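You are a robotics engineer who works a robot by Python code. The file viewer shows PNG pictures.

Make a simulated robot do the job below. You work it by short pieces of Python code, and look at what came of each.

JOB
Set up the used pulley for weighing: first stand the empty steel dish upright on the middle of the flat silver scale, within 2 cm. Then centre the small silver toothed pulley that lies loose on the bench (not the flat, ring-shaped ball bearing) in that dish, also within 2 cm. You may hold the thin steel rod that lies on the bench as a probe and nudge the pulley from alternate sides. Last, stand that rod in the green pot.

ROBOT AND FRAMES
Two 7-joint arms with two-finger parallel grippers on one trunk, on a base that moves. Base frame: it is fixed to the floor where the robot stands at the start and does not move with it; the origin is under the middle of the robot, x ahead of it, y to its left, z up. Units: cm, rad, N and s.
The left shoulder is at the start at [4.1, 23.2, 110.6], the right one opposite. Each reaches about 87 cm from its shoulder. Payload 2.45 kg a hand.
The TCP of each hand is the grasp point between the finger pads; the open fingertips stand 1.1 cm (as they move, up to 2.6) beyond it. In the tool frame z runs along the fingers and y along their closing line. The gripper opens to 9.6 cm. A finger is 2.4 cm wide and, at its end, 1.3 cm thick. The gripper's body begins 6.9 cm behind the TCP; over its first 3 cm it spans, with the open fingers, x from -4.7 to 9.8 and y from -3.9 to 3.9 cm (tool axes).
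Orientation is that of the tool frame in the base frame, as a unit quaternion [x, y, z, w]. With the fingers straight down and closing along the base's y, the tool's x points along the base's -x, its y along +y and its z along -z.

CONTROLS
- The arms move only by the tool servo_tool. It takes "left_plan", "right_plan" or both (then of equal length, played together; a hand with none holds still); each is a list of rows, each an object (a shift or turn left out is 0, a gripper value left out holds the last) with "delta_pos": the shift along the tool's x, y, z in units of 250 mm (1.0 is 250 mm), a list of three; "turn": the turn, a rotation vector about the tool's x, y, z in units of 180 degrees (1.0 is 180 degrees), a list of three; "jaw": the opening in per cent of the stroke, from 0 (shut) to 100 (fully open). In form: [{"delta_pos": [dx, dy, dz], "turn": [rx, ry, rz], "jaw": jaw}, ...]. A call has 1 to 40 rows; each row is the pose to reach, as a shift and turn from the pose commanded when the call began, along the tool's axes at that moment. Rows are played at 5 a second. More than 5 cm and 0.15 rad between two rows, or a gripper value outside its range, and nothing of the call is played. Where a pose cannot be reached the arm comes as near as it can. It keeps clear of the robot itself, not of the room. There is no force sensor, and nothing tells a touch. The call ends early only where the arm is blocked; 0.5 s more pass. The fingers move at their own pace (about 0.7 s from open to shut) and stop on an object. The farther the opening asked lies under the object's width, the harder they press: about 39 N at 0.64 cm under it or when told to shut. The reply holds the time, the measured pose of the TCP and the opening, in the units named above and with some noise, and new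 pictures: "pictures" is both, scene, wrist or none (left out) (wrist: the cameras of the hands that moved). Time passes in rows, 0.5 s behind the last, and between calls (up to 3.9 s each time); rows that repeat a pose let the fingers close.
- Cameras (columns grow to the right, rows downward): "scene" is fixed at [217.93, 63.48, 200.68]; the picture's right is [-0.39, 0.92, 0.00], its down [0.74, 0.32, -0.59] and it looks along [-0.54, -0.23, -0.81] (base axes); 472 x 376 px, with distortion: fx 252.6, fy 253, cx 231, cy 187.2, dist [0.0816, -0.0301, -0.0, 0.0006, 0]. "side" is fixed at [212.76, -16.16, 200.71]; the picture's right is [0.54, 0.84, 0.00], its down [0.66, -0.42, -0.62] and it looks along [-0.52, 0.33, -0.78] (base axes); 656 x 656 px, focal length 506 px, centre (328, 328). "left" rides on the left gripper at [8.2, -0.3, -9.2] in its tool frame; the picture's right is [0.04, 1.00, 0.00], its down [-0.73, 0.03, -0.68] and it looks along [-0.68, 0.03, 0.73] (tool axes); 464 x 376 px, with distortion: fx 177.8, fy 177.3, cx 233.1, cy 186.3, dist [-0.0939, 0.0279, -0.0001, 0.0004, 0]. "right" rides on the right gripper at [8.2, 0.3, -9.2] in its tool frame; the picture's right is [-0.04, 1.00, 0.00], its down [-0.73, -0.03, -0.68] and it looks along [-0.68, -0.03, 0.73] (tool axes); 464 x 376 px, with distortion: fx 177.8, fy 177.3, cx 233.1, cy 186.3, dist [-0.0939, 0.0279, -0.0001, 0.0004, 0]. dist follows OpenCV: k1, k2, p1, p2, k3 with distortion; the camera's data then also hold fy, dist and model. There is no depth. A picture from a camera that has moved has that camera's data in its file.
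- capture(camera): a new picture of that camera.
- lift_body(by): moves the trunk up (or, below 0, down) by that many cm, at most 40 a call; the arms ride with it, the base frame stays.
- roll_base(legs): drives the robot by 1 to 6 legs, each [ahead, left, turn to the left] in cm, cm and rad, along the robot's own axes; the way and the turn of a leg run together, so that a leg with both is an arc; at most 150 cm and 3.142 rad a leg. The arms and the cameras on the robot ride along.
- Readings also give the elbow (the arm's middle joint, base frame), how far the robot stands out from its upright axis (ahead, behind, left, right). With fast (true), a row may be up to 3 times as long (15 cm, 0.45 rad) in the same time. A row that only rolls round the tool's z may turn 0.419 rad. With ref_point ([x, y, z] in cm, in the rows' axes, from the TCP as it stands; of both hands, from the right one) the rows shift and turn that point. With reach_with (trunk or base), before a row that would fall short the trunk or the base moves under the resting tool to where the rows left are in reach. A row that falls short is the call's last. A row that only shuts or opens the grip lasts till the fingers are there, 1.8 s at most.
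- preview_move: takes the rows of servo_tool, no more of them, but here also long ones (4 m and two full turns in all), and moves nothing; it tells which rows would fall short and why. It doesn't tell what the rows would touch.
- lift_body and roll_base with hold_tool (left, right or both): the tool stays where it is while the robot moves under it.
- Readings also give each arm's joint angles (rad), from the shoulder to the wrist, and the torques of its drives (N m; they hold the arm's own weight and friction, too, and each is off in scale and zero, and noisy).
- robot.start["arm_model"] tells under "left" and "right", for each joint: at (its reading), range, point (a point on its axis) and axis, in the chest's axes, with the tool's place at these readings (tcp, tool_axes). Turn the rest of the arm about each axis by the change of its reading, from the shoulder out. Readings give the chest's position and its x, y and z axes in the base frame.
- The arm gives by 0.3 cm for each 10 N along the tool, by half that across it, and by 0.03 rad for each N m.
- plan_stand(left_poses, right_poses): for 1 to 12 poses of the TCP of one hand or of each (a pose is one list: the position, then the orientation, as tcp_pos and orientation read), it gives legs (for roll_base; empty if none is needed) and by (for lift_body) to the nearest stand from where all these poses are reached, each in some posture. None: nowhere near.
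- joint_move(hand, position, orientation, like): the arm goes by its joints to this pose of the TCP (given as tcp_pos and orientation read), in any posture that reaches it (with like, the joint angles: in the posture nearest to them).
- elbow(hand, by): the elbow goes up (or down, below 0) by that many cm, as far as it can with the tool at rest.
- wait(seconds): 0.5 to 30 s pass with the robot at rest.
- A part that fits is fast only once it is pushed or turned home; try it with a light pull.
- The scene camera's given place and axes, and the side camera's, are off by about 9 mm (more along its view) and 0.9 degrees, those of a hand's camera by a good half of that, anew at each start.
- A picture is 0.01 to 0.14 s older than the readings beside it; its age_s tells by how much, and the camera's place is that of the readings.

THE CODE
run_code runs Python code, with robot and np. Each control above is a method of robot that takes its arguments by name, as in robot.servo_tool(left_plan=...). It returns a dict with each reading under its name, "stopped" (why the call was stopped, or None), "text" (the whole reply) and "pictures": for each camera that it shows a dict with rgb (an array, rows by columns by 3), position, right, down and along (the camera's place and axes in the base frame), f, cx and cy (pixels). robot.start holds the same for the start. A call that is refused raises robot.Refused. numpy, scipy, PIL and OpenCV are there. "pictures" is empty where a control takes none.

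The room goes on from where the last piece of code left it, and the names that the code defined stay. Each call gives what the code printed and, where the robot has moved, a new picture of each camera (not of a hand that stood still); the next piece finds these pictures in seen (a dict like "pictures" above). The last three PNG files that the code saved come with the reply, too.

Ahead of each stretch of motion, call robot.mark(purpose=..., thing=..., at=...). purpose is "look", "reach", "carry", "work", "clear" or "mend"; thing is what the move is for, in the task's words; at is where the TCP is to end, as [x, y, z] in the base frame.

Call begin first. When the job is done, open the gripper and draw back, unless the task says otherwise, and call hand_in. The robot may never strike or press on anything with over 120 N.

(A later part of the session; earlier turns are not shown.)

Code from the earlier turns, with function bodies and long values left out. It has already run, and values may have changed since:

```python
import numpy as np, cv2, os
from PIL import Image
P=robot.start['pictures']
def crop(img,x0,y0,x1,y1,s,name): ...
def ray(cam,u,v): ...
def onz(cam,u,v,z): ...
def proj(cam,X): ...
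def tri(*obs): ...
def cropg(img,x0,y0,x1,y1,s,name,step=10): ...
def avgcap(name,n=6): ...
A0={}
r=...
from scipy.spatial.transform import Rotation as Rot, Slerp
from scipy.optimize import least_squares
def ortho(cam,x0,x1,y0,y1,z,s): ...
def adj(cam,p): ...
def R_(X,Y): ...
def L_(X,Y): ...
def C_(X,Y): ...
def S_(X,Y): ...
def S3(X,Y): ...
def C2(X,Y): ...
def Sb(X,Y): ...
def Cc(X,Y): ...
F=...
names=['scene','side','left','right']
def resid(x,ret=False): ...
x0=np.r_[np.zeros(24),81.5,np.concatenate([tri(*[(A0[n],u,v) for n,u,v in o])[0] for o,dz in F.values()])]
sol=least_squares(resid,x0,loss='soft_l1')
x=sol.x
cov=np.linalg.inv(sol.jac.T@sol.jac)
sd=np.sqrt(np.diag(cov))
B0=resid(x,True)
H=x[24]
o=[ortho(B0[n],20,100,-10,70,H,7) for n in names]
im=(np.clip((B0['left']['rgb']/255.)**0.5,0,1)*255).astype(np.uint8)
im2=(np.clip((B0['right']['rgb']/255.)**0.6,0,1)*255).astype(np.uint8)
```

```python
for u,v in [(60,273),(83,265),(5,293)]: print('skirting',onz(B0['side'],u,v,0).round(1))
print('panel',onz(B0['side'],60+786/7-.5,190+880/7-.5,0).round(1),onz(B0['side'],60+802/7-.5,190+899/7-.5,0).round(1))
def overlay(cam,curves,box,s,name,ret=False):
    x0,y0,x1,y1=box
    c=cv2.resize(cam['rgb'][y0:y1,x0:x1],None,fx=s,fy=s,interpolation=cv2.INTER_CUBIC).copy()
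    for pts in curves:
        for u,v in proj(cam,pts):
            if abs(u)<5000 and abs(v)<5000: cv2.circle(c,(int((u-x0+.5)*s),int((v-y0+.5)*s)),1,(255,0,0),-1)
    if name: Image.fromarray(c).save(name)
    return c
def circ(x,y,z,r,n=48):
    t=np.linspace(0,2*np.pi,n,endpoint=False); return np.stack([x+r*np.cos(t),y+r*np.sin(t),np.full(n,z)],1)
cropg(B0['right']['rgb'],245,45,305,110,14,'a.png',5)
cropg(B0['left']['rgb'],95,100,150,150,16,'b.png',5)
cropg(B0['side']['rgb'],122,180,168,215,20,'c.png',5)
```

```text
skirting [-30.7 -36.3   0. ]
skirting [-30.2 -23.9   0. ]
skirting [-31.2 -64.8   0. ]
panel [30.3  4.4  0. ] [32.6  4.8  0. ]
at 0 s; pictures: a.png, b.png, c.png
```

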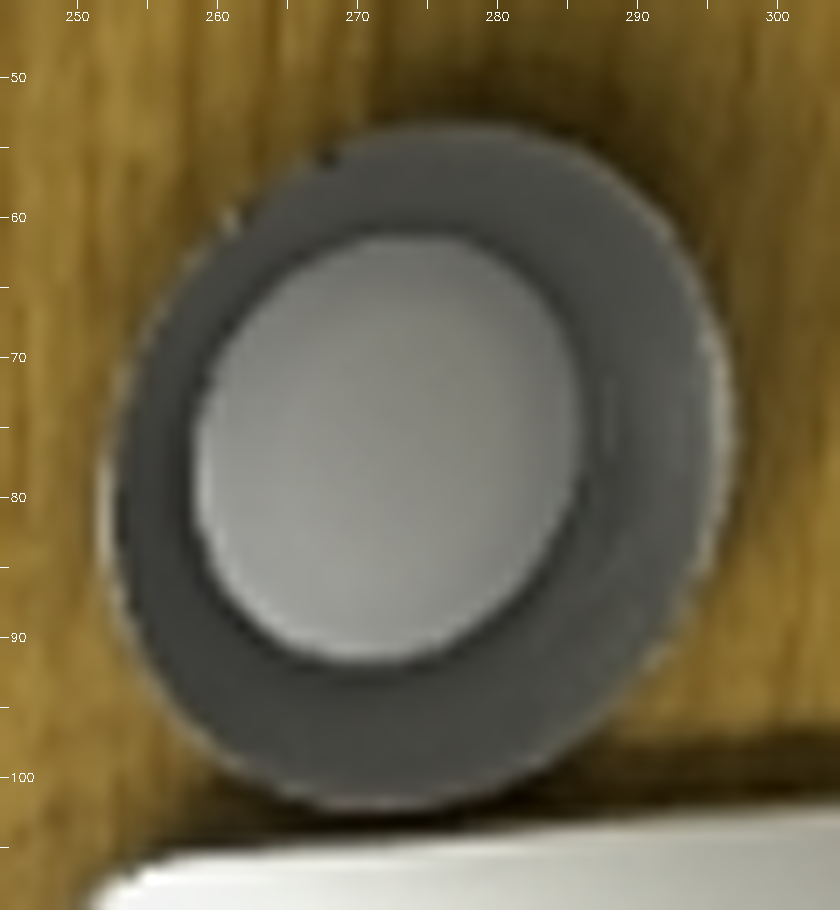

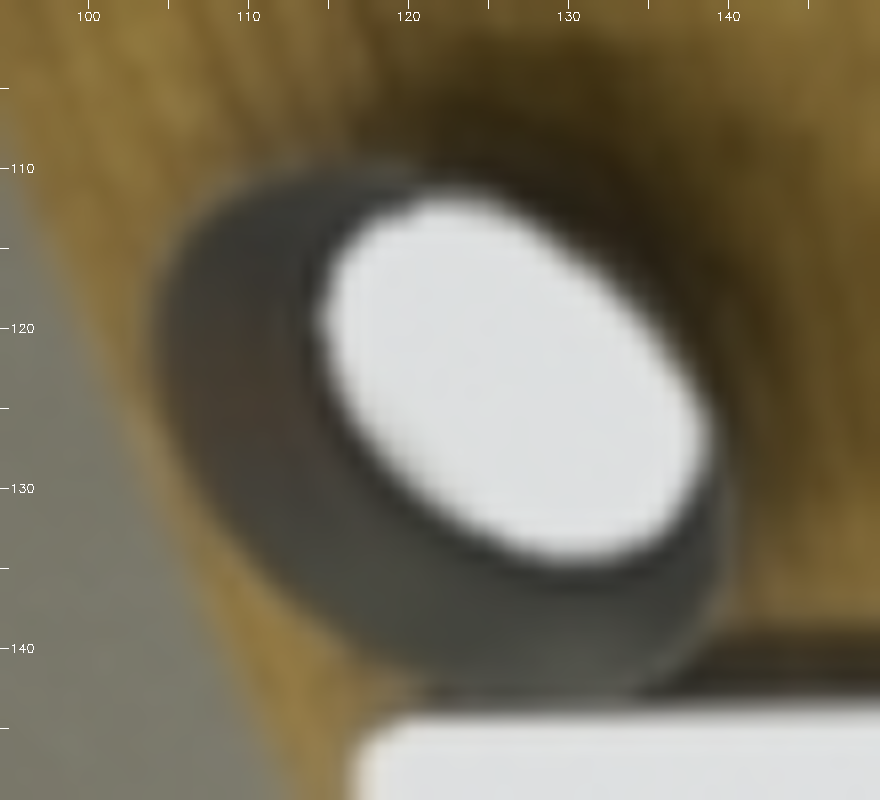

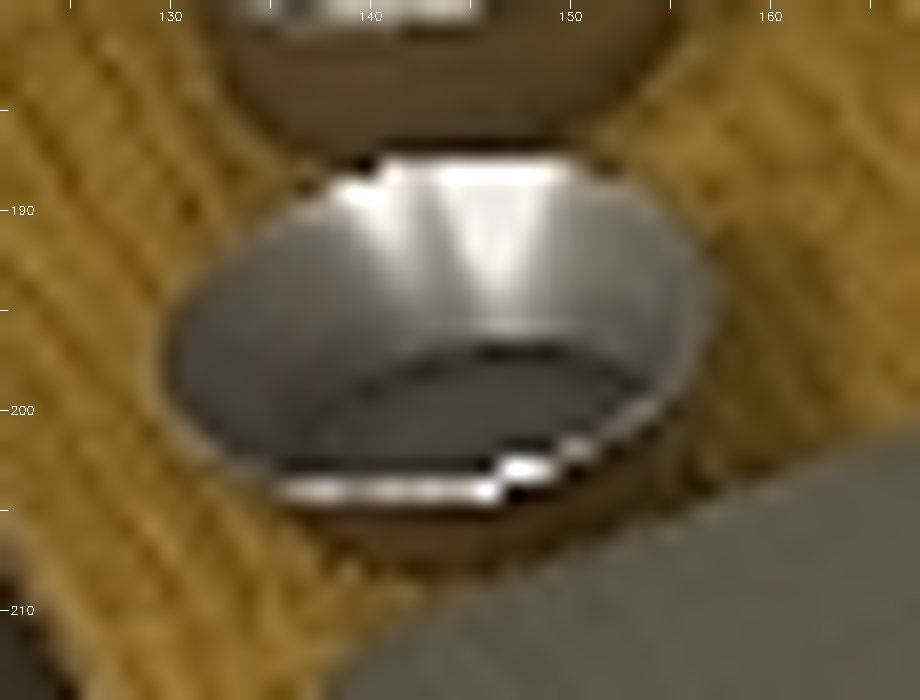

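```python
def px(box,s,pts): return [(box[0]+X/s-.5,box[1]+Y/s-.5) for X,Y in pts]
rimR=px((245,45),14,[(450,120),(570,143),(660,210),(720,330),(738,430),(715,565),(660,662),(560,755),(380,812),(260,783),(160,695),(100,520),(120,385),(180,270),(290,172)])
botR=px((245,45),14,[(410,233),(520,270),(581,410),(550,540),(460,635),(365,663),(250,615),(194,480),(220,355),(300,270)])
rimL=px((95,100),16,[(330,160),(220,195),(152,330),(190,490),(280,605),(400,680),(690,665),(735,530)])
botL=px((95,100),16,[(450,197),(360,232),(324,320),(360,430),(450,520),(575,563),(670,528),(708,440)])
rimS=px((122,180),20,[(480,155),(620,180),(712,290),(660,405),(560,468),(400,503),(280,490),(200,450),(158,360),(200,272),(320,195)])
def fitcirc(obs,x0):
    def f(p):
        return np.concatenate([[np.linalg.norm(onz(c,u,v,p[2])[:2]-p[:2])-p[3] for u,v in pts] for c,pts in obs])
    s=least_squares(f,x0); return s.x.round(2),np.round(np.sqrt(np.mean(s.fun**2)),3)
print('rim',fitcirc([(B0['right'],rimR),(B0['left'],rimL),(B0['side'],rimS)],[48,8,85,4.8]))
print('rim RL',fitcirc([(B0['right'],rimR),(B0['left'],rimL)],[48,8,85,4.8]))
print('bot',fitcirc([(B0['right'],botR),(B0['left'],botL)],[48,8,82,3.2]))
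o=[ortho(B0[n],50,75,0,30,83.5,20) for n in ['right','left','side','scene']]
Image.fromarray(np.vstack([np.hstack(o[:2]),np.hstack(o[2:])])).save('a.png')
# pads
def pose(r,h): return np.array(r[h+'_tcp_pos'],float),Rot.from_quat(r[h+'_orientation'])
ims=[]
for h in ['left','right']:
    p,R=pose(robot.start,h)
    pts=[p+R.apply([sx*1.2,sy*4.8,z]) for sx in(-1,1) for sy in(-1,1) for z in np.arange(-3,1.2,.41)]
    ims.append(overlay(A0[h],[pts],(110,145,360,250),5,None))
Image.fromarray(np.vstack(ims)).save('b.png')
```

```text
rim (array([48.3 ,  8.04, 84.68,  4.99]), np.float64(0.063))
rim RL (array([48.28,  8.07, 84.75,  4.97]), np.float64(0.047))
bot (array([48.27,  8.05, 82.01,  3.28]), np.float64(0.083))
at 0 s; pictures: a.png, b.png
```

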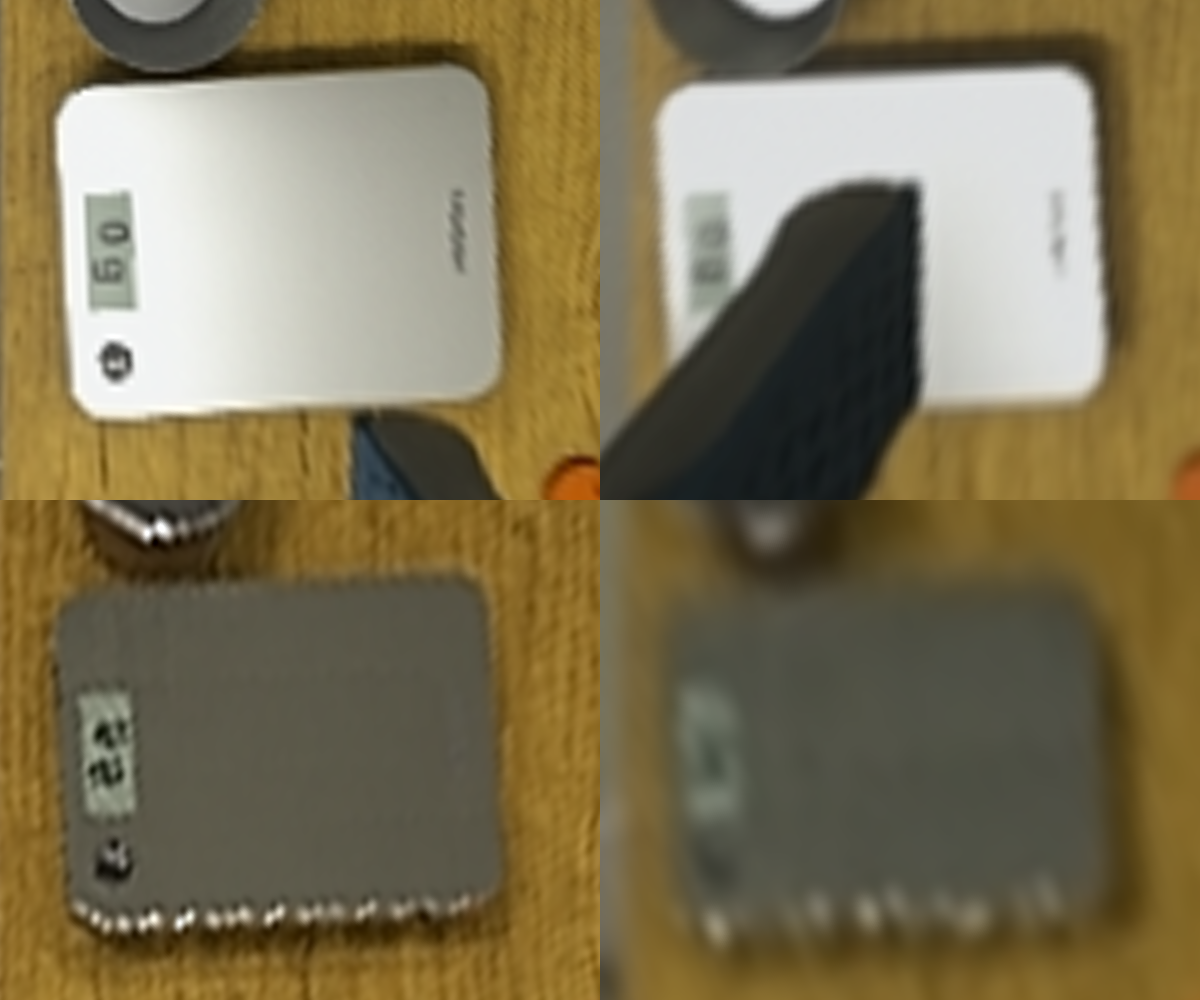

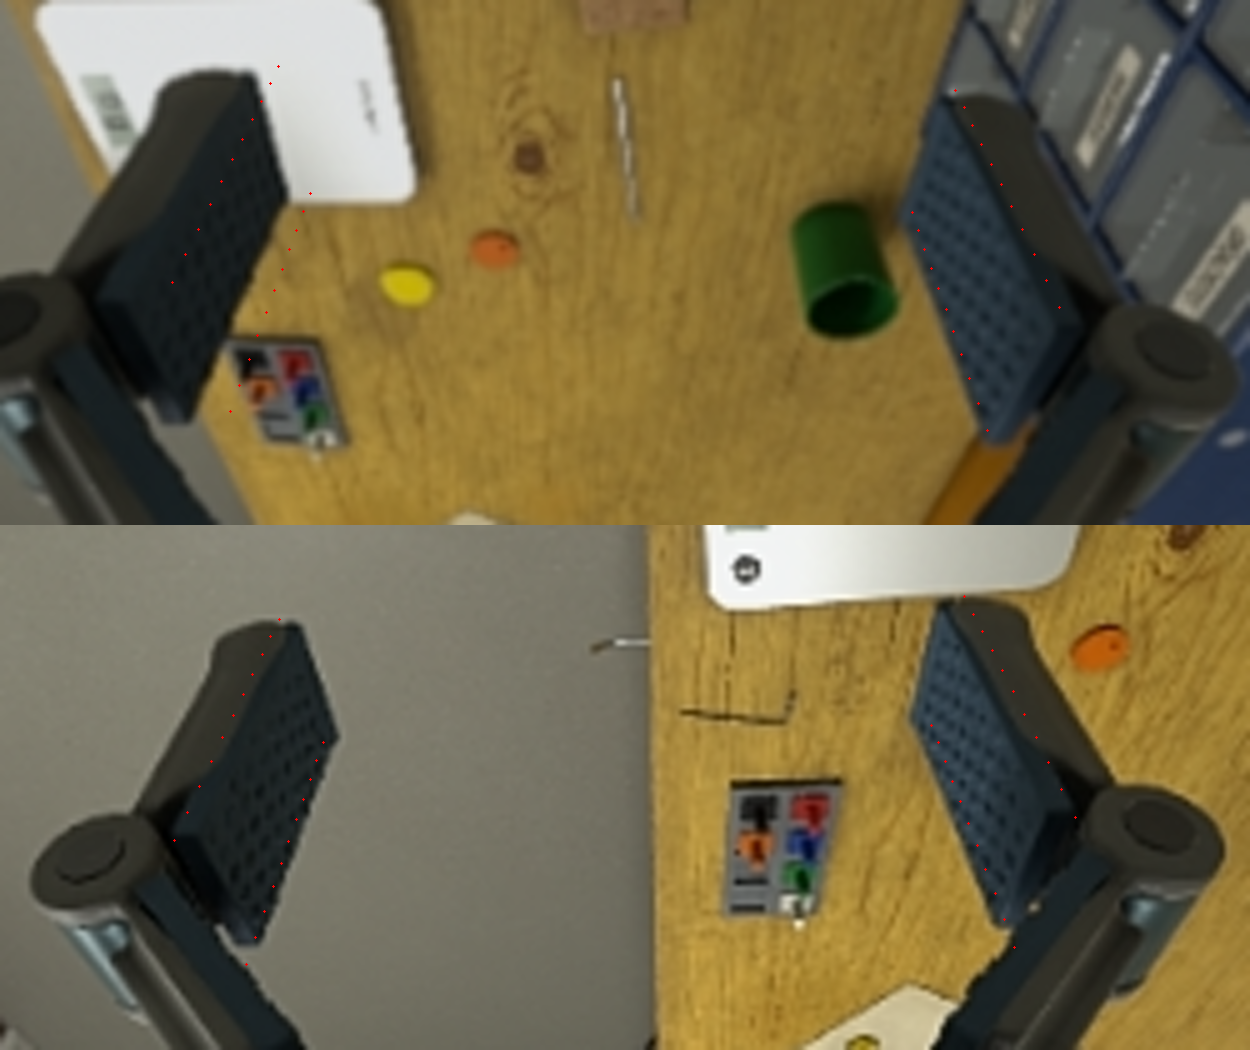

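```python
PADS={'right':{(1,-1,0):(301,102),(-1,-1,0):(338,212),(1,-1,1):(192,323),(-1,-1,1):(260,415),(1,1,0):(939,82),(-1,1,0):(909,195),(1,1,1):(1050,295),(-1,1,1):(998,399)},
'left':{(1,-1,0):(256,76),(-1,-1,0):(289,198),(1,-1,1):(128,312),(-1,-1,1):(190,418),(1,1,0):(938,100),(-1,1,0):(900,220),(1,1,1):(1057,333),(-1,1,1):(988,441)}}
def toolcam(h):
    p,R=pose(robot.start,h); c=dict(P[h]); Ri=R.inv()
    c['position']=Ri.apply(P[h]['position']-p)
    for k in['right','down','along']: c[k]=Ri.apply(P[h][k])
    return c
TC={h:toolcam(h) for h in ['left','right']}
for h in TC: print(h,[np.round(TC[h][k],3) for k in['position','right','down','along']])
nF=len(F)
def resid2(x):
    res=list(resid(x[:25+3*nF])); a,zt,zb,w=x[-4:]
    for i,h in [(2,'left'),(3,'right')]:
        c=adj(TC[h],x[6*i:6*i+6])
        for (sx,sy,b),(X,Y) in PADS[h].items():
            res+=list((proj(c,[sx*a,sy*w,zb if b else zt])[0]-[110+X/5-.5,145+Y/5-.5])/0.7)
    res+=[(a-1.15)/.1,(zt-1.1)/.07,(w-4.8)/.04]
    return np.array(res)
x0=np.r_[np.zeros(24),81.5,np.concatenate([tri(*[(A0[n],u,v) for n,u,v in o])[0] for o,dz in F.values()]),1.15,1.1,-2.8,4.8]
sol=least_squares(resid2,x0,loss='soft_l1')
x=sol.x; cov=np.linalg.inv(sol.jac.T@sol.jac); sd=np.sqrt(np.diag(cov))
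for i,n in enumerate(names): print(n,x[6*i:6*i+3].round(2),np.degrees(x[6*i+3:6*i+6]).round(2),sd[6*i:6*i+3].round(2),np.degrees(sd[6*i+3:6*i+6]).round(2))
print('h',x[24],sd[24],'cost',sol.cost,x[-4:], sol.fun[-35:].round(1))
for j,k in enumerate(F): print(k,x[25+3*j:28+3*j].round(2),sd[25+3*j:28+3*j].round(2))
CAL={n:x[6*i:6*i+6].copy() for i,n in enumerate(names)}
B0={n:adj(A0[n],CAL[n]) for n in names}; H=x[24]
print('rim',fitcirc([(B0['right'],rimR),(B0['left'],rimL),(B0['side'],rimS)],[48,8,85,4.8]))
print('bot',fitcirc([(B0['right'],botR),(B0['left'],botL)],[48,8,82,3.2]))
```

```text
left [array([ 8.249, -0.375, -9.259]), array([ 0.044,  0.999, -0.002]), array([-0.734,  0.031, -0.679]), array([-0.678,  0.031,  0.734])]
right [array([ 8.201,  0.274, -9.1  ]), array([-0.04 ,  0.999,  0.   ]), array([-0.735, -0.029, -0.678]), array([-0.677, -0.027,  0.735])]
scene [-0.02  0.28 -0.3 ] [0.18 0.59 0.11] [0.46 0.5  0.59] [0.18 0.18 0.27]
side [-0.17 -0.07  0.06] [-0.34  0.01 -0.28] [0.47 0.44 0.55] [0.17 0.17 0.24]
left [ 0.25 -0.07  0.35] [0.08 0.01 0.05] [0.05 0.08 0.13] [0.24 0.2  0.18]
right [-0.01  0.11 -0.66] [0.26 0.12 0.01] [0.06 0.08 0.14] [0.27 0.21 0.18]
h 81.4930771726794 0.27608498094552497 cost 31.800113844265315 [ 1.0782363   1.10286889 -3.10822723  4.80072494] [-0.8  0.1 -1.1 -1.3  1.2 -1.   0.6  2.5  2.  -0.   1.6 -2.2 -1.4  0.2
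 -0.7  1.3 -1.1  0.3 -1.5 -0.8  2.7 -1.6  0.   2.7  1.4  0.   2.3 -0.9
 -1.4 -0.  -0.4  2.3 -0.7  0.   0. ]
knot [66.94 33.1  81.49] [0.29 0.22 0.28]
orange [75.84 30.34 81.83] [0.31 0.21 0.31]
yellow [80.04 23.07 81.95] [0.36 0.24 0.34]
rod0 [59.72 39.09 81.75] [0.26 0.2  0.28]
rod1 [72.39 40.99 81.74] [0.31 0.23 0.28]
potrim [72.92 56.03 89.41] [0.3  0.25 0.31]
dishrim [47.84  8.16 84.33] [0.21 0.16 0.33]
woodA [41.55 26.38 82.57] [0.21 0.19 0.35]
woodB [40.69 35.25 82.63] [0.21 0.18 0.33]
woodC [27.63 25.14 82.57] [0.21 0.19 0.43]
woodD [26.77 33.99 82.56] [0.21 0.2  0.46]
corner [22.42  0.4  81.49] [0.63 0.28 0.29]
tare [67.91  5.82 83.47] [0.31 0.2  0.33]
lcd [62.3   5.52 83.38] [0.28 0.19 0.34]
hexend [80.55  2.2  81.59] [0.37 0.22 0.28]
pulley [212.62  30.87  82.82] [0.51 0.53 0.58]
knot2 [203.92  20.06  81.49] [0.48 0.49 0.29]
cloth1 [199.92  46.98  81.59] [0.47 0.53 0.29]
redsw [189.34  24.1   85.32] [0.44 0.46 0.59]
knob [207.4   10.56  85.48] [0.48 0.5  0.6 ]
knot3 [147.7   13.36  81.5 ] [0.37 0.35 0.29]
knot4 [150.31   8.75  81.49] [0.37 0.36 0.29]
sheet1 [117.25  24.99  81.69] [0.36 0.31 0.29]
sheet2 [134.81  49.38  81.7 ] [0.37 0.38 0.29]
sheet3 [156.27  32.49  81.69] [0.38 0.39 0.29]
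rim (array([48.16,  8.17, 84.51,  5.  ]), np.float64(0.058))
bot (array([48.16,  8.16, 81.71,  3.31]), np.float64(0.075))
at 0 s; pictures: none, as the robot has not moved
```

```python
DOWN=Rot.from_quat([0,1,0,0])
def rot(ax,deg): return Rot.from_euler(ax,deg,degrees=True)
CMD={h:(np.array(robot.start[h+'_tcp_pos'],float),DOWN,100.) for h in['left','right']}
LAST=robot.start
def dense(start,wps,blend=4.):
    # wps: (pos,Rot,jaw); corners are rounded
    pts=[start]+[(np.array(p,float),R,float(j)) for p,R,j in wps]
    def mix(a,b,t): return (a[0]*(1-t)+b[0]*t, a[1]*Rot.from_rotvec((a[1].inv()*b[1]).as_rotvec()*t), a[2]*(1-t)+b[2]*t)
    out=[pts[0]]; cur=pts[0]
    for i in range(1,len(pts)):
        if i<len(pts)-1:
            l0=np.linalg.norm(pts[i][0]-pts[i-1][0])+1e-6; l1=np.linalg.norm(pts[i+1][0]-pts[i][0])+1e-6
            b=blend[i-1] if np.ndim(blend) else blend
            a=mix(pts[i],pts[i-1],min(.5,b/l0)); c=mix(pts[i],pts[i+1],min(.5,b/l1))
            out+=[mix(cur,a,t) for t in np.linspace(0,1,21)[1:]]
            out+=[mix(mix(a,pts[i],t),mix(pts[i],c,t),t) for t in np.linspace(0,1,21)[1:]]; cur=c
        else: out+=[mix(cur,pts[i],t) for t in np.linspace(0,1,21)[1:]]
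    return out,mix
def path(h,wps,v=4.2,w=.13,blend=4.,vend=None,start=None,n=None):
    d,mix=dense(start or CMD[h],wps,blend)
    ds=np.array([max(np.linalg.norm(b[0]-a[0])/v,(a[1].inv()*b[1]).magnitude()/w,1e-6) for a,b in zip(d[:-1],d[1:])])
    s=np.r_[0,np.cumsum(ds)]; S=s[-1]
    up,dn=2,(vend or 3)
    if n is None: n=max(2,int(np.ceil(S+(up+dn)/2)))
    k=np.arange(n)+.5; vel=np.minimum(1,np.minimum(k/up,(n-k)/dn)); t=np.cumsum(vel)/vel.sum()*S
    res=[]
    for ti in t:
        i=min(np.searchsorted(s,ti)-1,len(ds)-1); i=max(i,0)
        res.append(mix(d[i],d[i+1],float(np.clip((ti-s[i])/ds[i],0,1))))
    return res
def rows(h,poses,start=None):
    p0,R0,_=start or CMD[h]
    return [{'delta_pos':[float(a) for a in R0.inv().apply(p-p0)/25.],'turn':[float(a) for a in (R0.inv()*R).as_rotvec()/np.pi],'jaw':float(np.clip(j,0,100))} for p,R,j in poses]
def report(r,hs=('left','right')):
    print('t',r['clock'],'stopped',r['stopped'],'base',r['robot x, y, heading'],'chest',r['chest position'],'out',r['stands out'])
    for h in hs:
        p,R=pose(r,h); print(h,p,'err',(p-CMD[h][0]).round(2),np.degrees((R*CMD[h][1].inv()).as_rotvec()).round(2),'grip',r[h+'_grip_width'],'elbow',r[h+'_elbow'],'q',r[h+'_joint angles'],'tau',r[h+'_joint torques'])
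def play(pictures='none',**pl):
    global LAST
    r=robot.servo_tool(**{h+'_plan':rows(h,ps) for h,ps in pl.items()},pictures=pictures)
    for h,ps in pl.items(): CMD[h]=ps[-1]
    LAST=r; report(r,list(pl))
    if r['stopped']: print(r['text'])
    return r
def prev(**pl):
    r=robot.preview_move(**{h+'_plan':rows(h,ps) for h,ps in pl.items()}); print({h:len(p) for h,p in pl.items()},r['text'])
def cal(name,c): return adj(c,CAL[name])
RD=rot('x',30)*DOWN; zD=RD.apply([0,0,1]); print(zD)
dish=np.array([48.16,8.17,H]); scale=np.array([62.05,14.05,83.4])
gD=dish+[0,-4.17,1.72]-2.6*zD; print(gD)
pre=gD-6*zD
p1=path('right',[(pre+[0,0,8],RD,30),(pre,RD,26)])
prev(right=p1)
prev(right=[(pre,RD,26),(gD,RD,26),(gD+[0,0,6],RD,0),(gD+scale-dish+[0,0,4],RD,0),(gD+scale-dish,RD,0)])
```

```text
[ 0.         0.5       -0.8660254]
[48.16        2.7        85.46474322]
{'right': 10} every row is in reach
{'right': 5} every row is in reach
at 0 s; pictures: scene, side
```

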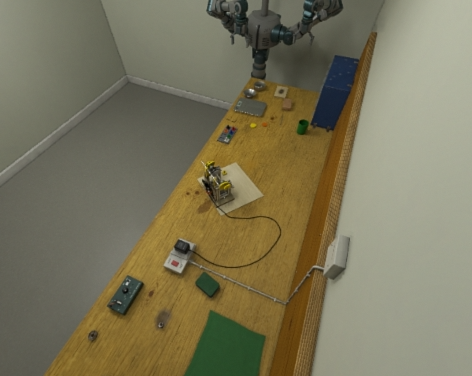

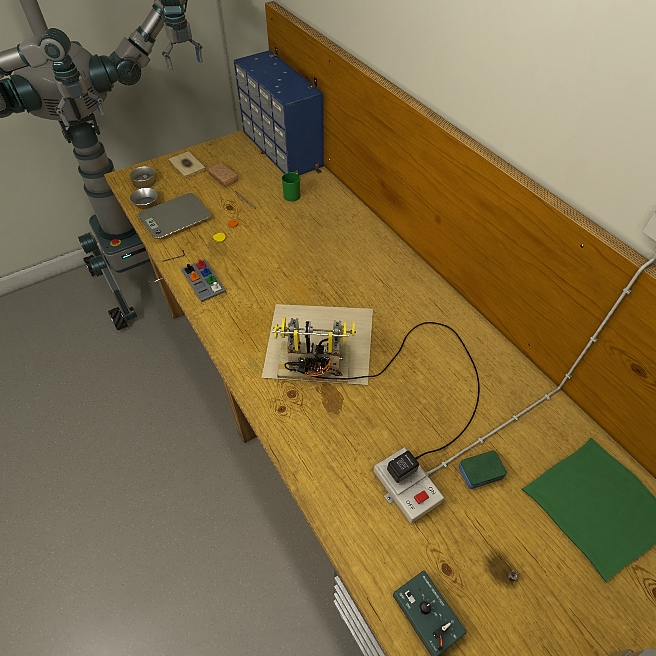

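```python
robot.mark(purpose='reach',thing='empty steel dish',at=[float(a) for a in gD])
pre=gD-5*zD
r=play(right=path('right',[(pre-3*zD+[0,0,4],RD,30),(pre,RD,26)]))
V={}
V['r1'],rr=avgcap('right',4)
c=cal('right',V['r1'])
overlay(c,[circ(*dish[:2],H+3,5),circ(*dish[:2],H+.2,3.3)],(100,40,464,300),3,'a.png')
```

```text
t 3.2 stopped None base [-0.13, -0.18, 0.003] chest [2.4, 0.2, 111.13] out [53.0, 27.5, 57.5, 45.8]
right [47.98 -0.13 90.09] err [-0.18 -0.33  0.3 ] [-0.09 -0.11 -0.03] grip 2.48 elbow [34.43, -38.98, 112.48] q [1.731, 0.567, -1.74, 1.813, -1.351, 0.939, -1.977] tau [18.42, -0.76, 8.93, -0.45, 0.36, -0.5, -0.24]
at 3 s; pictures: scene, right, side, a.png
```

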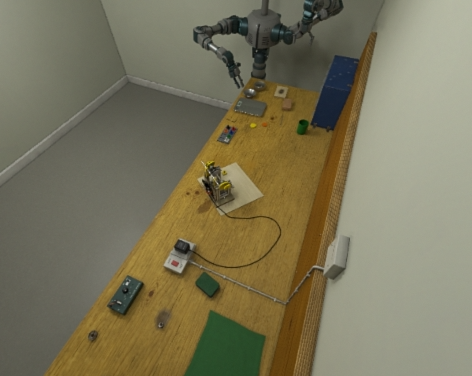

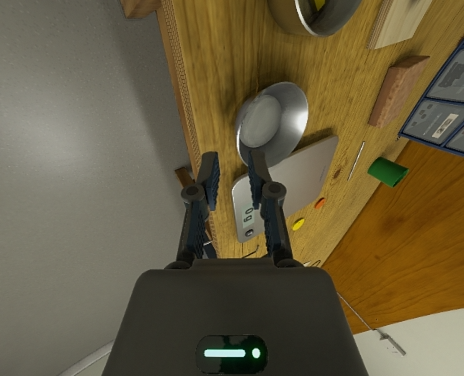

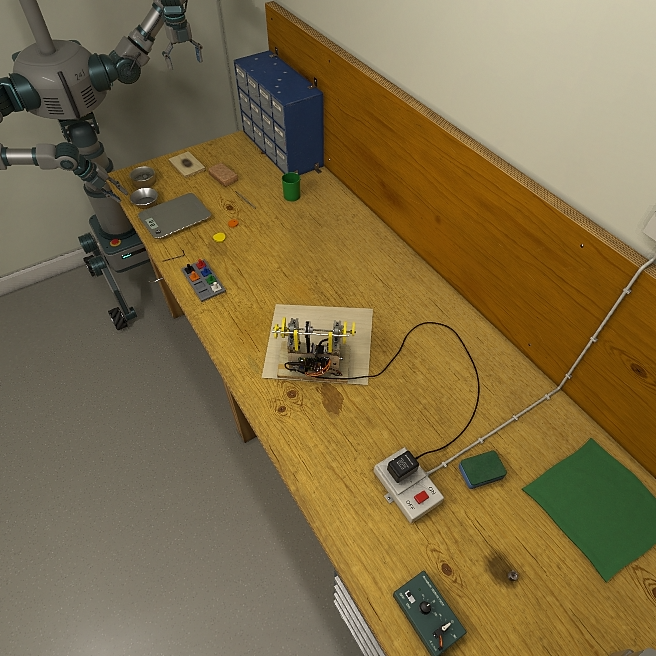

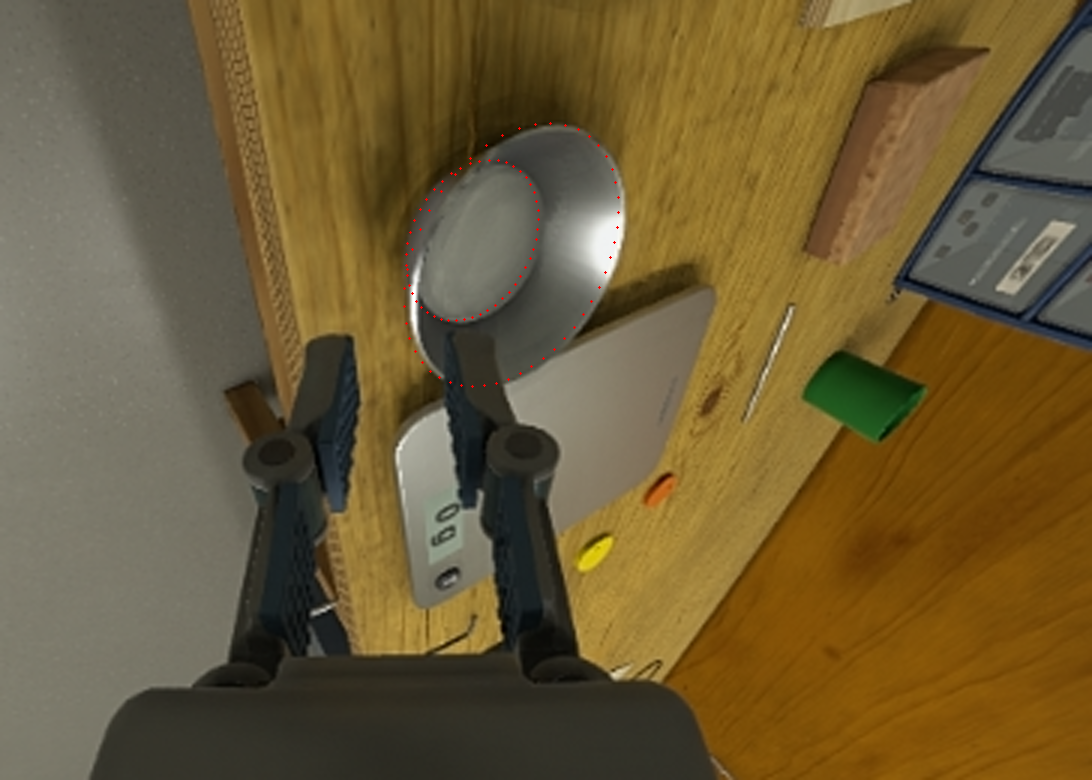

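```python
print(rr.keys())
def tcp_from_cam(h,c):
    M=np.stack([c['right'],c['down'],c['along']],1); Mt=np.stack([TC[h]['right'],TC[h]['down'],TC[h]['along']],1)
    R=Rot.from_matrix(M@Mt.T); return np.array(c['position'])-R.apply(TC[h]['position']),R
for c_ in [V['r1'],seen['right']]+[robot.capture(camera='right')['pictures']['right'] for i in range(3)]:
    p,R=tcp_from_cam('right',c_); print(p.round(2),(p-CMD['right'][0]).round(2),np.degrees((R*RD.inv()).as_rotvec()).round(2))
V['r1'],rr=avgcap('right',4)
cropg(V['r1']['rgb'],225,70,320,180,9,'a.png',5)
cropg(V['r1']['rgb'],225,120,430,260,6,'b.png',5)
cropg(V['r1']['rgb'],175,140,295,220,10,'c.png',5)
```

```text
dict_keys(['stopped', 'text', 'taken', 'pictures'])
[47.97 -0.18 90.18] [-0.19 -0.38  0.38] [-0.24 -0.09 -0.14]
[47.97 -0.18 90.18] [-0.19 -0.38  0.38] [-0.24 -0.09 -0.14]
[47.97 -0.18 90.18] [-0.19 -0.38  0.38] [-0.24 -0.09 -0.14]
[47.97 -0.18 90.18] [-0.19 -0.38  0.38] [-0.24 -0.09 -0.14]
[47.97 -0.18 90.18] [-0.19 -0.38  0.38] [-0.24 -0.09 -0.14]
at 3 s; pictures: a.png, b.png, c.png
```

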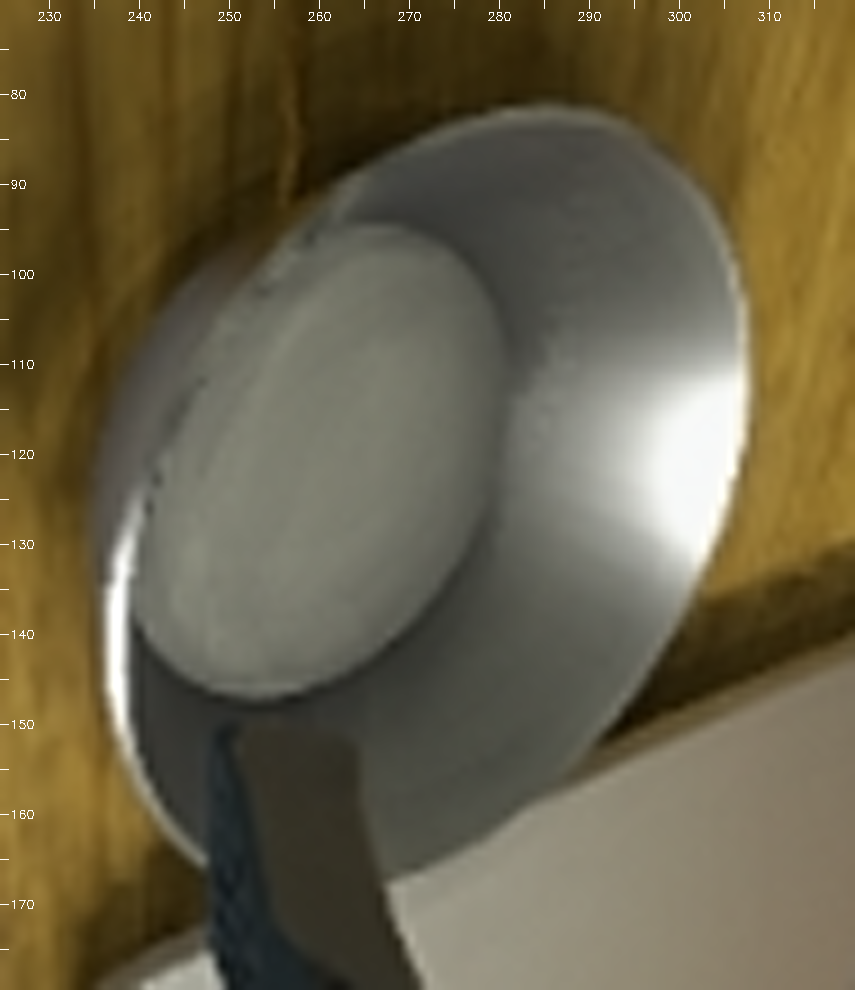

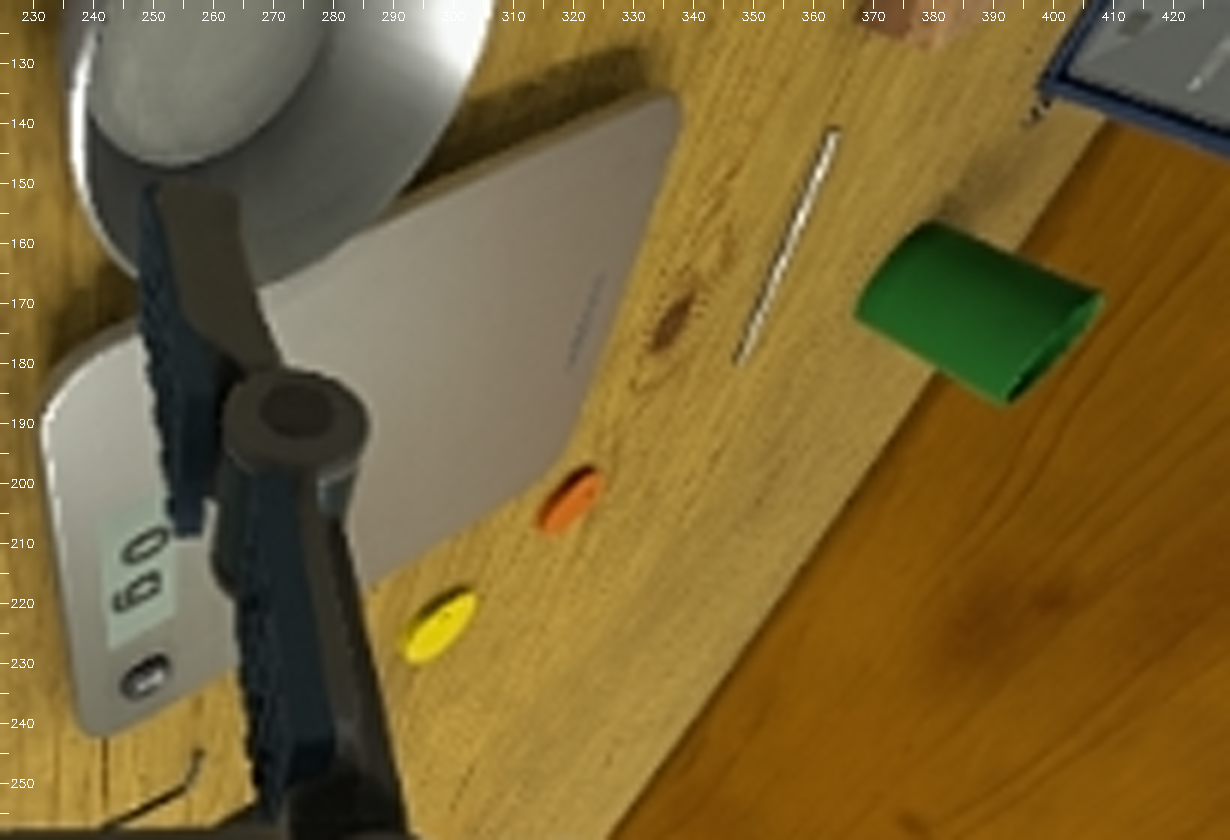

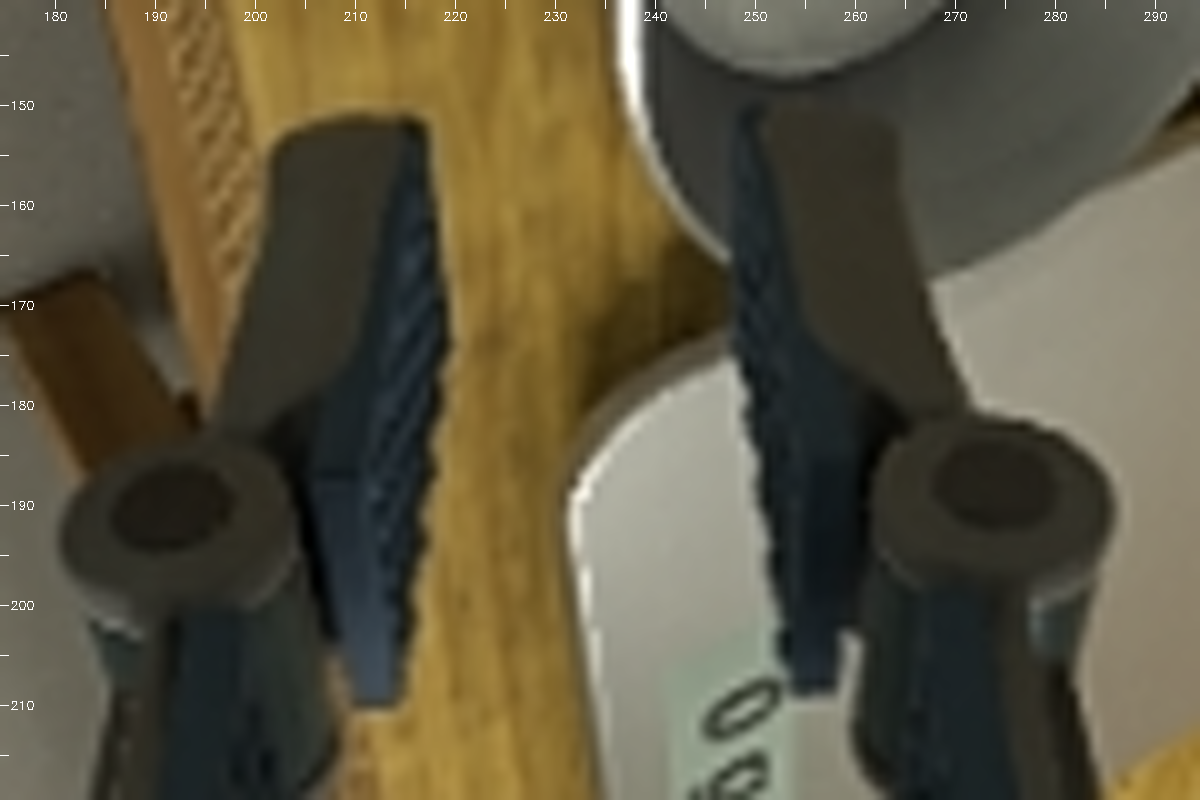

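```python
print(LAST['left_tcp_pos'],LAST['left_orientation'],LAST['chest axes'])
VIEW={n:(n,A0[n]) for n in names}; VIEW['r1']=('right',V['r1'])
OBS={k:[list(o),dz] for k,(o,dz) in F.items()}
def addobs(view,box,s,d):
    for k,(X,Y) in d.items(): OBS.setdefault(k,[[],None])[0].append((view,box[0]+X/s-.5,box[1]+Y/s-.5))
addobs('r1',(225,120),6,{'knot':(672,323),'orange':(572,502),'yellow':(441,627),'rod0':(835,128),'rod1':(739,364),'tare':(146,677),'potrim':(1056,348)})
OBS.pop('dishrim')
CIR={'rim':([('right',rimR),('left',rimL),('side',rimS),('r1',px((225,70),9,[(550,103),(640,127),(715,205),(750,350),(735,510),(690,610),(610,730),(500,825),(430,866),(160,822),(115,735),(104,640),(118,530),(335,185),(440,125)]))],[48.2,8.2,84.5,5.]),
'bot':([('right',botR),('left',botL),('r1',px((225,70),9,[(380,224),(455,255),(503,340),(485,520),(420,615),(340,677),(255,698),(180,675)]))],[48.2,8.2,81.7,3.3])}
def rays(cam,pts):
    K=np.array([[cam['f'],0,cam['cx']],[0,cam.get('fy',cam['f']),cam['cy']],[0,0,1.]])
    p=cv2.undistortPointsIter(np.array(pts,float)[:,None],K,np.array(cam.get('dist',np.zeros(5)),float),None,None,(3,50,1e-9))[:,0]
    return p[:,:1]*cam['right']+p[:,1:]*cam['down']+cam['along']
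def BA(show=True):
    global CAL,H,VC,PT,CI
    vs=list(VIEW); hv=[v for v in vs if VIEW[v][0] in('left','right')]
    ks=[k for k in OBS if len(OBS[k][0])>1 or OBS[k][1] is not None]; cs=list(CIR)
    i0=29; i1=i0+6*len(hv); i2=i1+3*len(ks)
    byv={v:[(j,u,w) for j,k in enumerate(ks) for (vv,u,w) in OBS[k][0] if vv==v] for v in vs}
    def cams(x):
        C={v:adj(VIEW[v][1],x[6*names.index(VIEW[v][0]):][:6]) for v in vs}
        for i,v in enumerate(hv): C[v]=adj(C[v],x[i0+6*i:i0+6*i+6])
        return C
    def f(x):
        C=cams(x); h=x[24]; a,zt,zb,w=x[25:29]; X=x[i1:i2].reshape(-1,3); res=[]
        for v in vs:
            if byv[v]:
                o=np.array(byv[v]); res.append(((proj(C[v],X[o[:,0].astype(int)])-o[:,1:])/.5).ravel())
        res.append([(X[j,2]-h-OBS[k][1])/.08 for j,k in enumerate(ks) if OBS[k][1] is not None])
        for i,n in enumerate(names):
            s=1 if i<2 else .55
            res+= [x[6*i:6*i+3]/(np.array([.5,.5,.8])*s),x[6*i+3:6*i+6]/(np.radians(.6)*s)]
        for i,v in enumerate(hv): res+=[x[i0+6*i:i0+6*i+3]/VSIG.get(v,.07),x[i0+6*i+3:i0+6*i+6]/np.radians(.15)]
        for i,hh in [(2,'left'),(3,'right')]:
            c=adj(TC[hh],x[6*i:6*i+6])
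            res.append(((proj(c,[[sx*a,sy*w,zb if b else zt] for sx,sy,b in PADS[hh]])-px((110,145),5,PADS[hh].values()))/1.2).ravel())
        res.append([(a-1.15)/.1,(zt-1.1)/.07,(w-4.8)/.04])
        for j,k in enumerate(cs):
            q=x[i2+4*j:i2+4*j+4]
            for v,pts in CIR[k][0]:
                d=rays(C[v],pts); t=(q[2]-C[v]['position'][2])/d[:,2]; Y=C[v]['position']+d*t[:,None]
                res.append((np.linalg.norm(Y[:,:2]-q[:2],axis=1)-q[3])/(t/C[v]['f']*.8))
            if k=='bot': res.append([(q[2]-h-.2)/.08])
        return np.concatenate(res)
    def init(k):
        o=[(cal(VIEW[v][0],VIEW[v][1]),u,w) for v,u,w in OBS[k][0]]
        return tri(*o)[0] if len(o)>1 else onz(*o[0],H)
    x0=np.r_[np.concatenate([CAL[n] for n in names]),H,1.1,1.1,-3.1,4.8,np.zeros(6*len(hv)),np.concatenate([init(k) for k in ks]),np.concatenate([CIR[k][1] for k in cs])]
    s=least_squares(f,x0,loss='soft_l1',x_scale='jac',max_nfev=40); x=s.x; sd=np.sqrt(np.diag(np.linalg.inv(s.jac.T@s.jac)))
    CAL={n:x[6*i:6*i+6].copy() for i,n in enumerate(names)}; H=x[24]; VC=cams(x)
    PT={k:x[i1+3*j:i1+3*j+3] for j,k in enumerate(ks)}; CI={k:x[i2+4*j:i2+4*j+4] for j,k in enumerate(cs)}
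    for n in names: print(n,CAL[n][:3].round(2),np.degrees(CAL[n][3:]).round(2))
    print('H',H.round(2),sd[24].round(2),'cost',round(s.cost,1),len(s.fun))
    for i,v in enumerate(hv): print(v,x[i0+6*i:i0+6*i+3].round(2),np.degrees(x[i0+6*i+3:i0+6*i+6]).round(2))
    for j,k in enumerate(ks):
        if show is True or k in show: print(k,PT[k].round(2),sd[i1+3*j:i1+3*j+3].round(2))
    for k in cs: print(k,CI[k].round(2))
VSIG={}
BA(['knot','rod0','rod1','potrim','tare','lcd','pulley'])
c=adj(TC['right'],CAL['right'])
for X,Y,y in [(428,122,-1.24),(742,112,1.24)]:
    o,d=ray(c,175+X/10-.5,140+Y/10-.5); print('tip',(o+d*(1.08-o[0])/d[0]).round(2))
```

```text
[35.12, 37.84, 120.8] [0.001, 1.0, -0.001, -0.001] [[0.9952, -0.0001, -0.098], [0.0, 1.0, -0.0015], [0.098, 0.0015, 0.9952]]
scene [-0.02  0.23 -0.09] [0.23 0.61 0.11]
side [-0.22 -0.19  0.24] [-0.31  0.01 -0.29]
left [ 0.25 -0.08  0.32] [-0.03  0.02 -0.  ]
right [ 0.01  0.09 -0.66] [0.12 0.06 0.02]
H 81.73 0.17 cost 30.2 313
left [-0.01  0.01 -0.01] [-0.04 -0.03 -0.02]
right [ 0.03  0.   -0.01] [0.   0.11 0.01]
r1 [-0.02 -0.    0.02] [ 0.01 -0.09 -0.02]
knot [66.93 33.09 81.72] [0.21 0.17 0.18]
rod0 [59.68 39.06 81.97] [0.2  0.17 0.18]
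rod1 [72.47 40.94 81.97] [0.24 0.19 0.18]
potrim [72.89 56.   89.63] [0.26 0.22 0.21]
tare [67.92  5.86 83.68] [0.21 0.14 0.18]
lcd [62.31  5.58 83.59] [0.2  0.16 0.23]
pulley [212.37  30.89  83.05] [0.44 0.45 0.46]
rim [48.2   8.21 84.72  5.  ]
bot [48.24  8.21 81.97  3.27]
tip [ 1.08 -1.25  2.7 ]
tip [1.08 1.26 2.69]
at 3 s; pictures: none, as the robot has not moved
```

```python
def sync(h,r=None,keepR=True):
    p,R=pose(r or LAST,h); CMD[h]=(p,CMD[h][1] if keepR else R,CMD[h][2])
dish=np.array([48.21,8.21,H]); scale=np.array([62.05,14.1,83.62])
gD=dish+[0,-4.15,1.72]-2.65*zD; print(gD)
CMD['right']=(np.array([47.98,-0.16,90.14]),RD,26)
r=play(right=path('right',[(gD,RD,24)],v=2.5))
V['r2'],rr=avgcap('right',3)
overlay(cal('right',V['r2']),[circ(*CI['rim']),circ(*CI['bot'])],(150,60,400,260),4,'a.png')
```

```text
[48.21        2.735      85.74804153]
t 4.4 stopped None base [-0.13, -0.18, 0.003] chest [2.43, 0.23, 111.12] out [53.3, 27.5, 57.6, 43.0]
right [48.22  2.88 85.6 ] err [ 0.01  0.14 -0.15] [-0.09  0.22  0.06] grip 2.26 elbow [35.9, -36.21, 109.95] q [1.655, 0.476, -1.77, 1.742, -1.421, 0.874, -1.958] tau [19.06, 0.09, 9.02, 0.31, 0.29, -0.74, -0.16]
at 4 s; pictures: scene, right, side, a.png
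```

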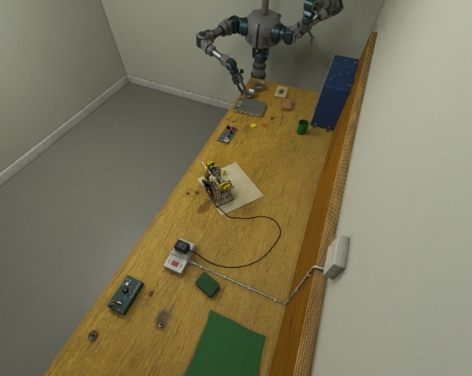

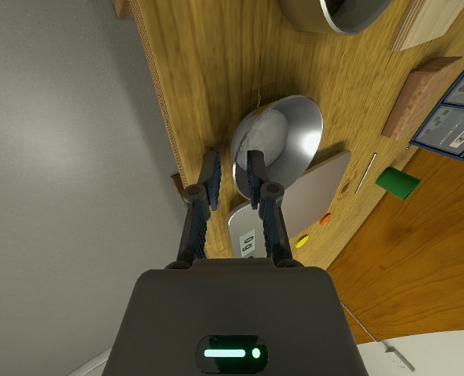

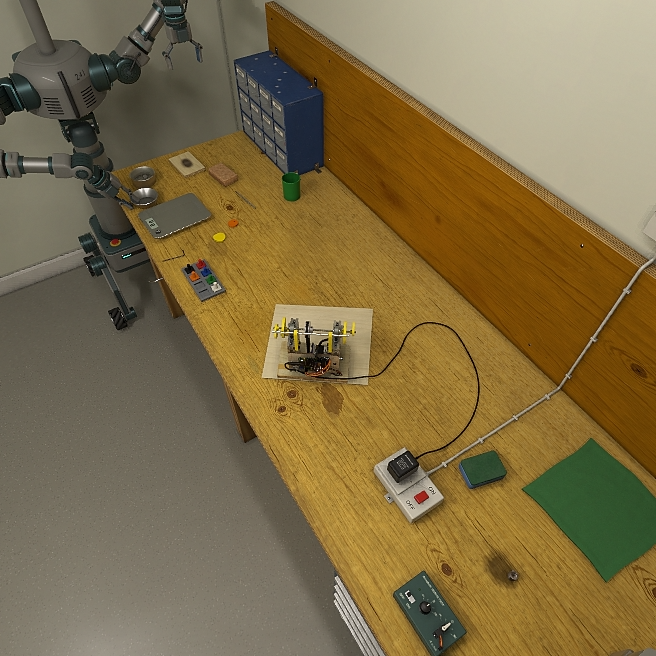

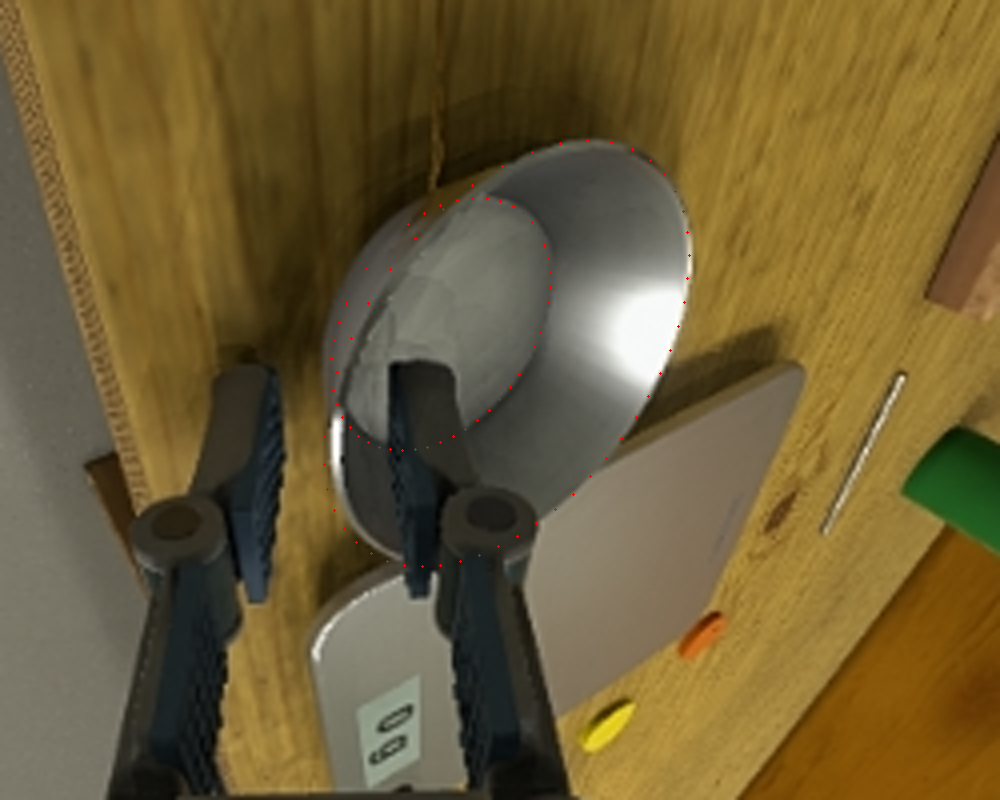

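```python
p,R,j=CMD['right']
r=play(right=[(p,R,0)])
V['r3'],rr=avgcap('right',3)
overlay(cal('right',V['r3']),[circ(*CI['rim']),circ(*CI['bot'])],(150,60,400,260),4,'a.png')
```

```text
t 5.2 stopped None base [-0.13, -0.18, 0.003] chest [2.41, 0.23, 111.13] out [53.3, 27.5, 57.5, 43.0]
right [48.18  2.84 85.63] err [-0.03  0.1  -0.12] [-0.09  0.22  0.06] grip 0.5 elbow [35.77, -36.28, 110.3] q [1.656, 0.476, -1.77, 1.744, -1.421, 0.876, -1.957] tau [18.49, -1.24, 8.47, 0.45, 0.21, -0.53, -0.05]
at 5 s; pictures: scene, right, side, a.png
```

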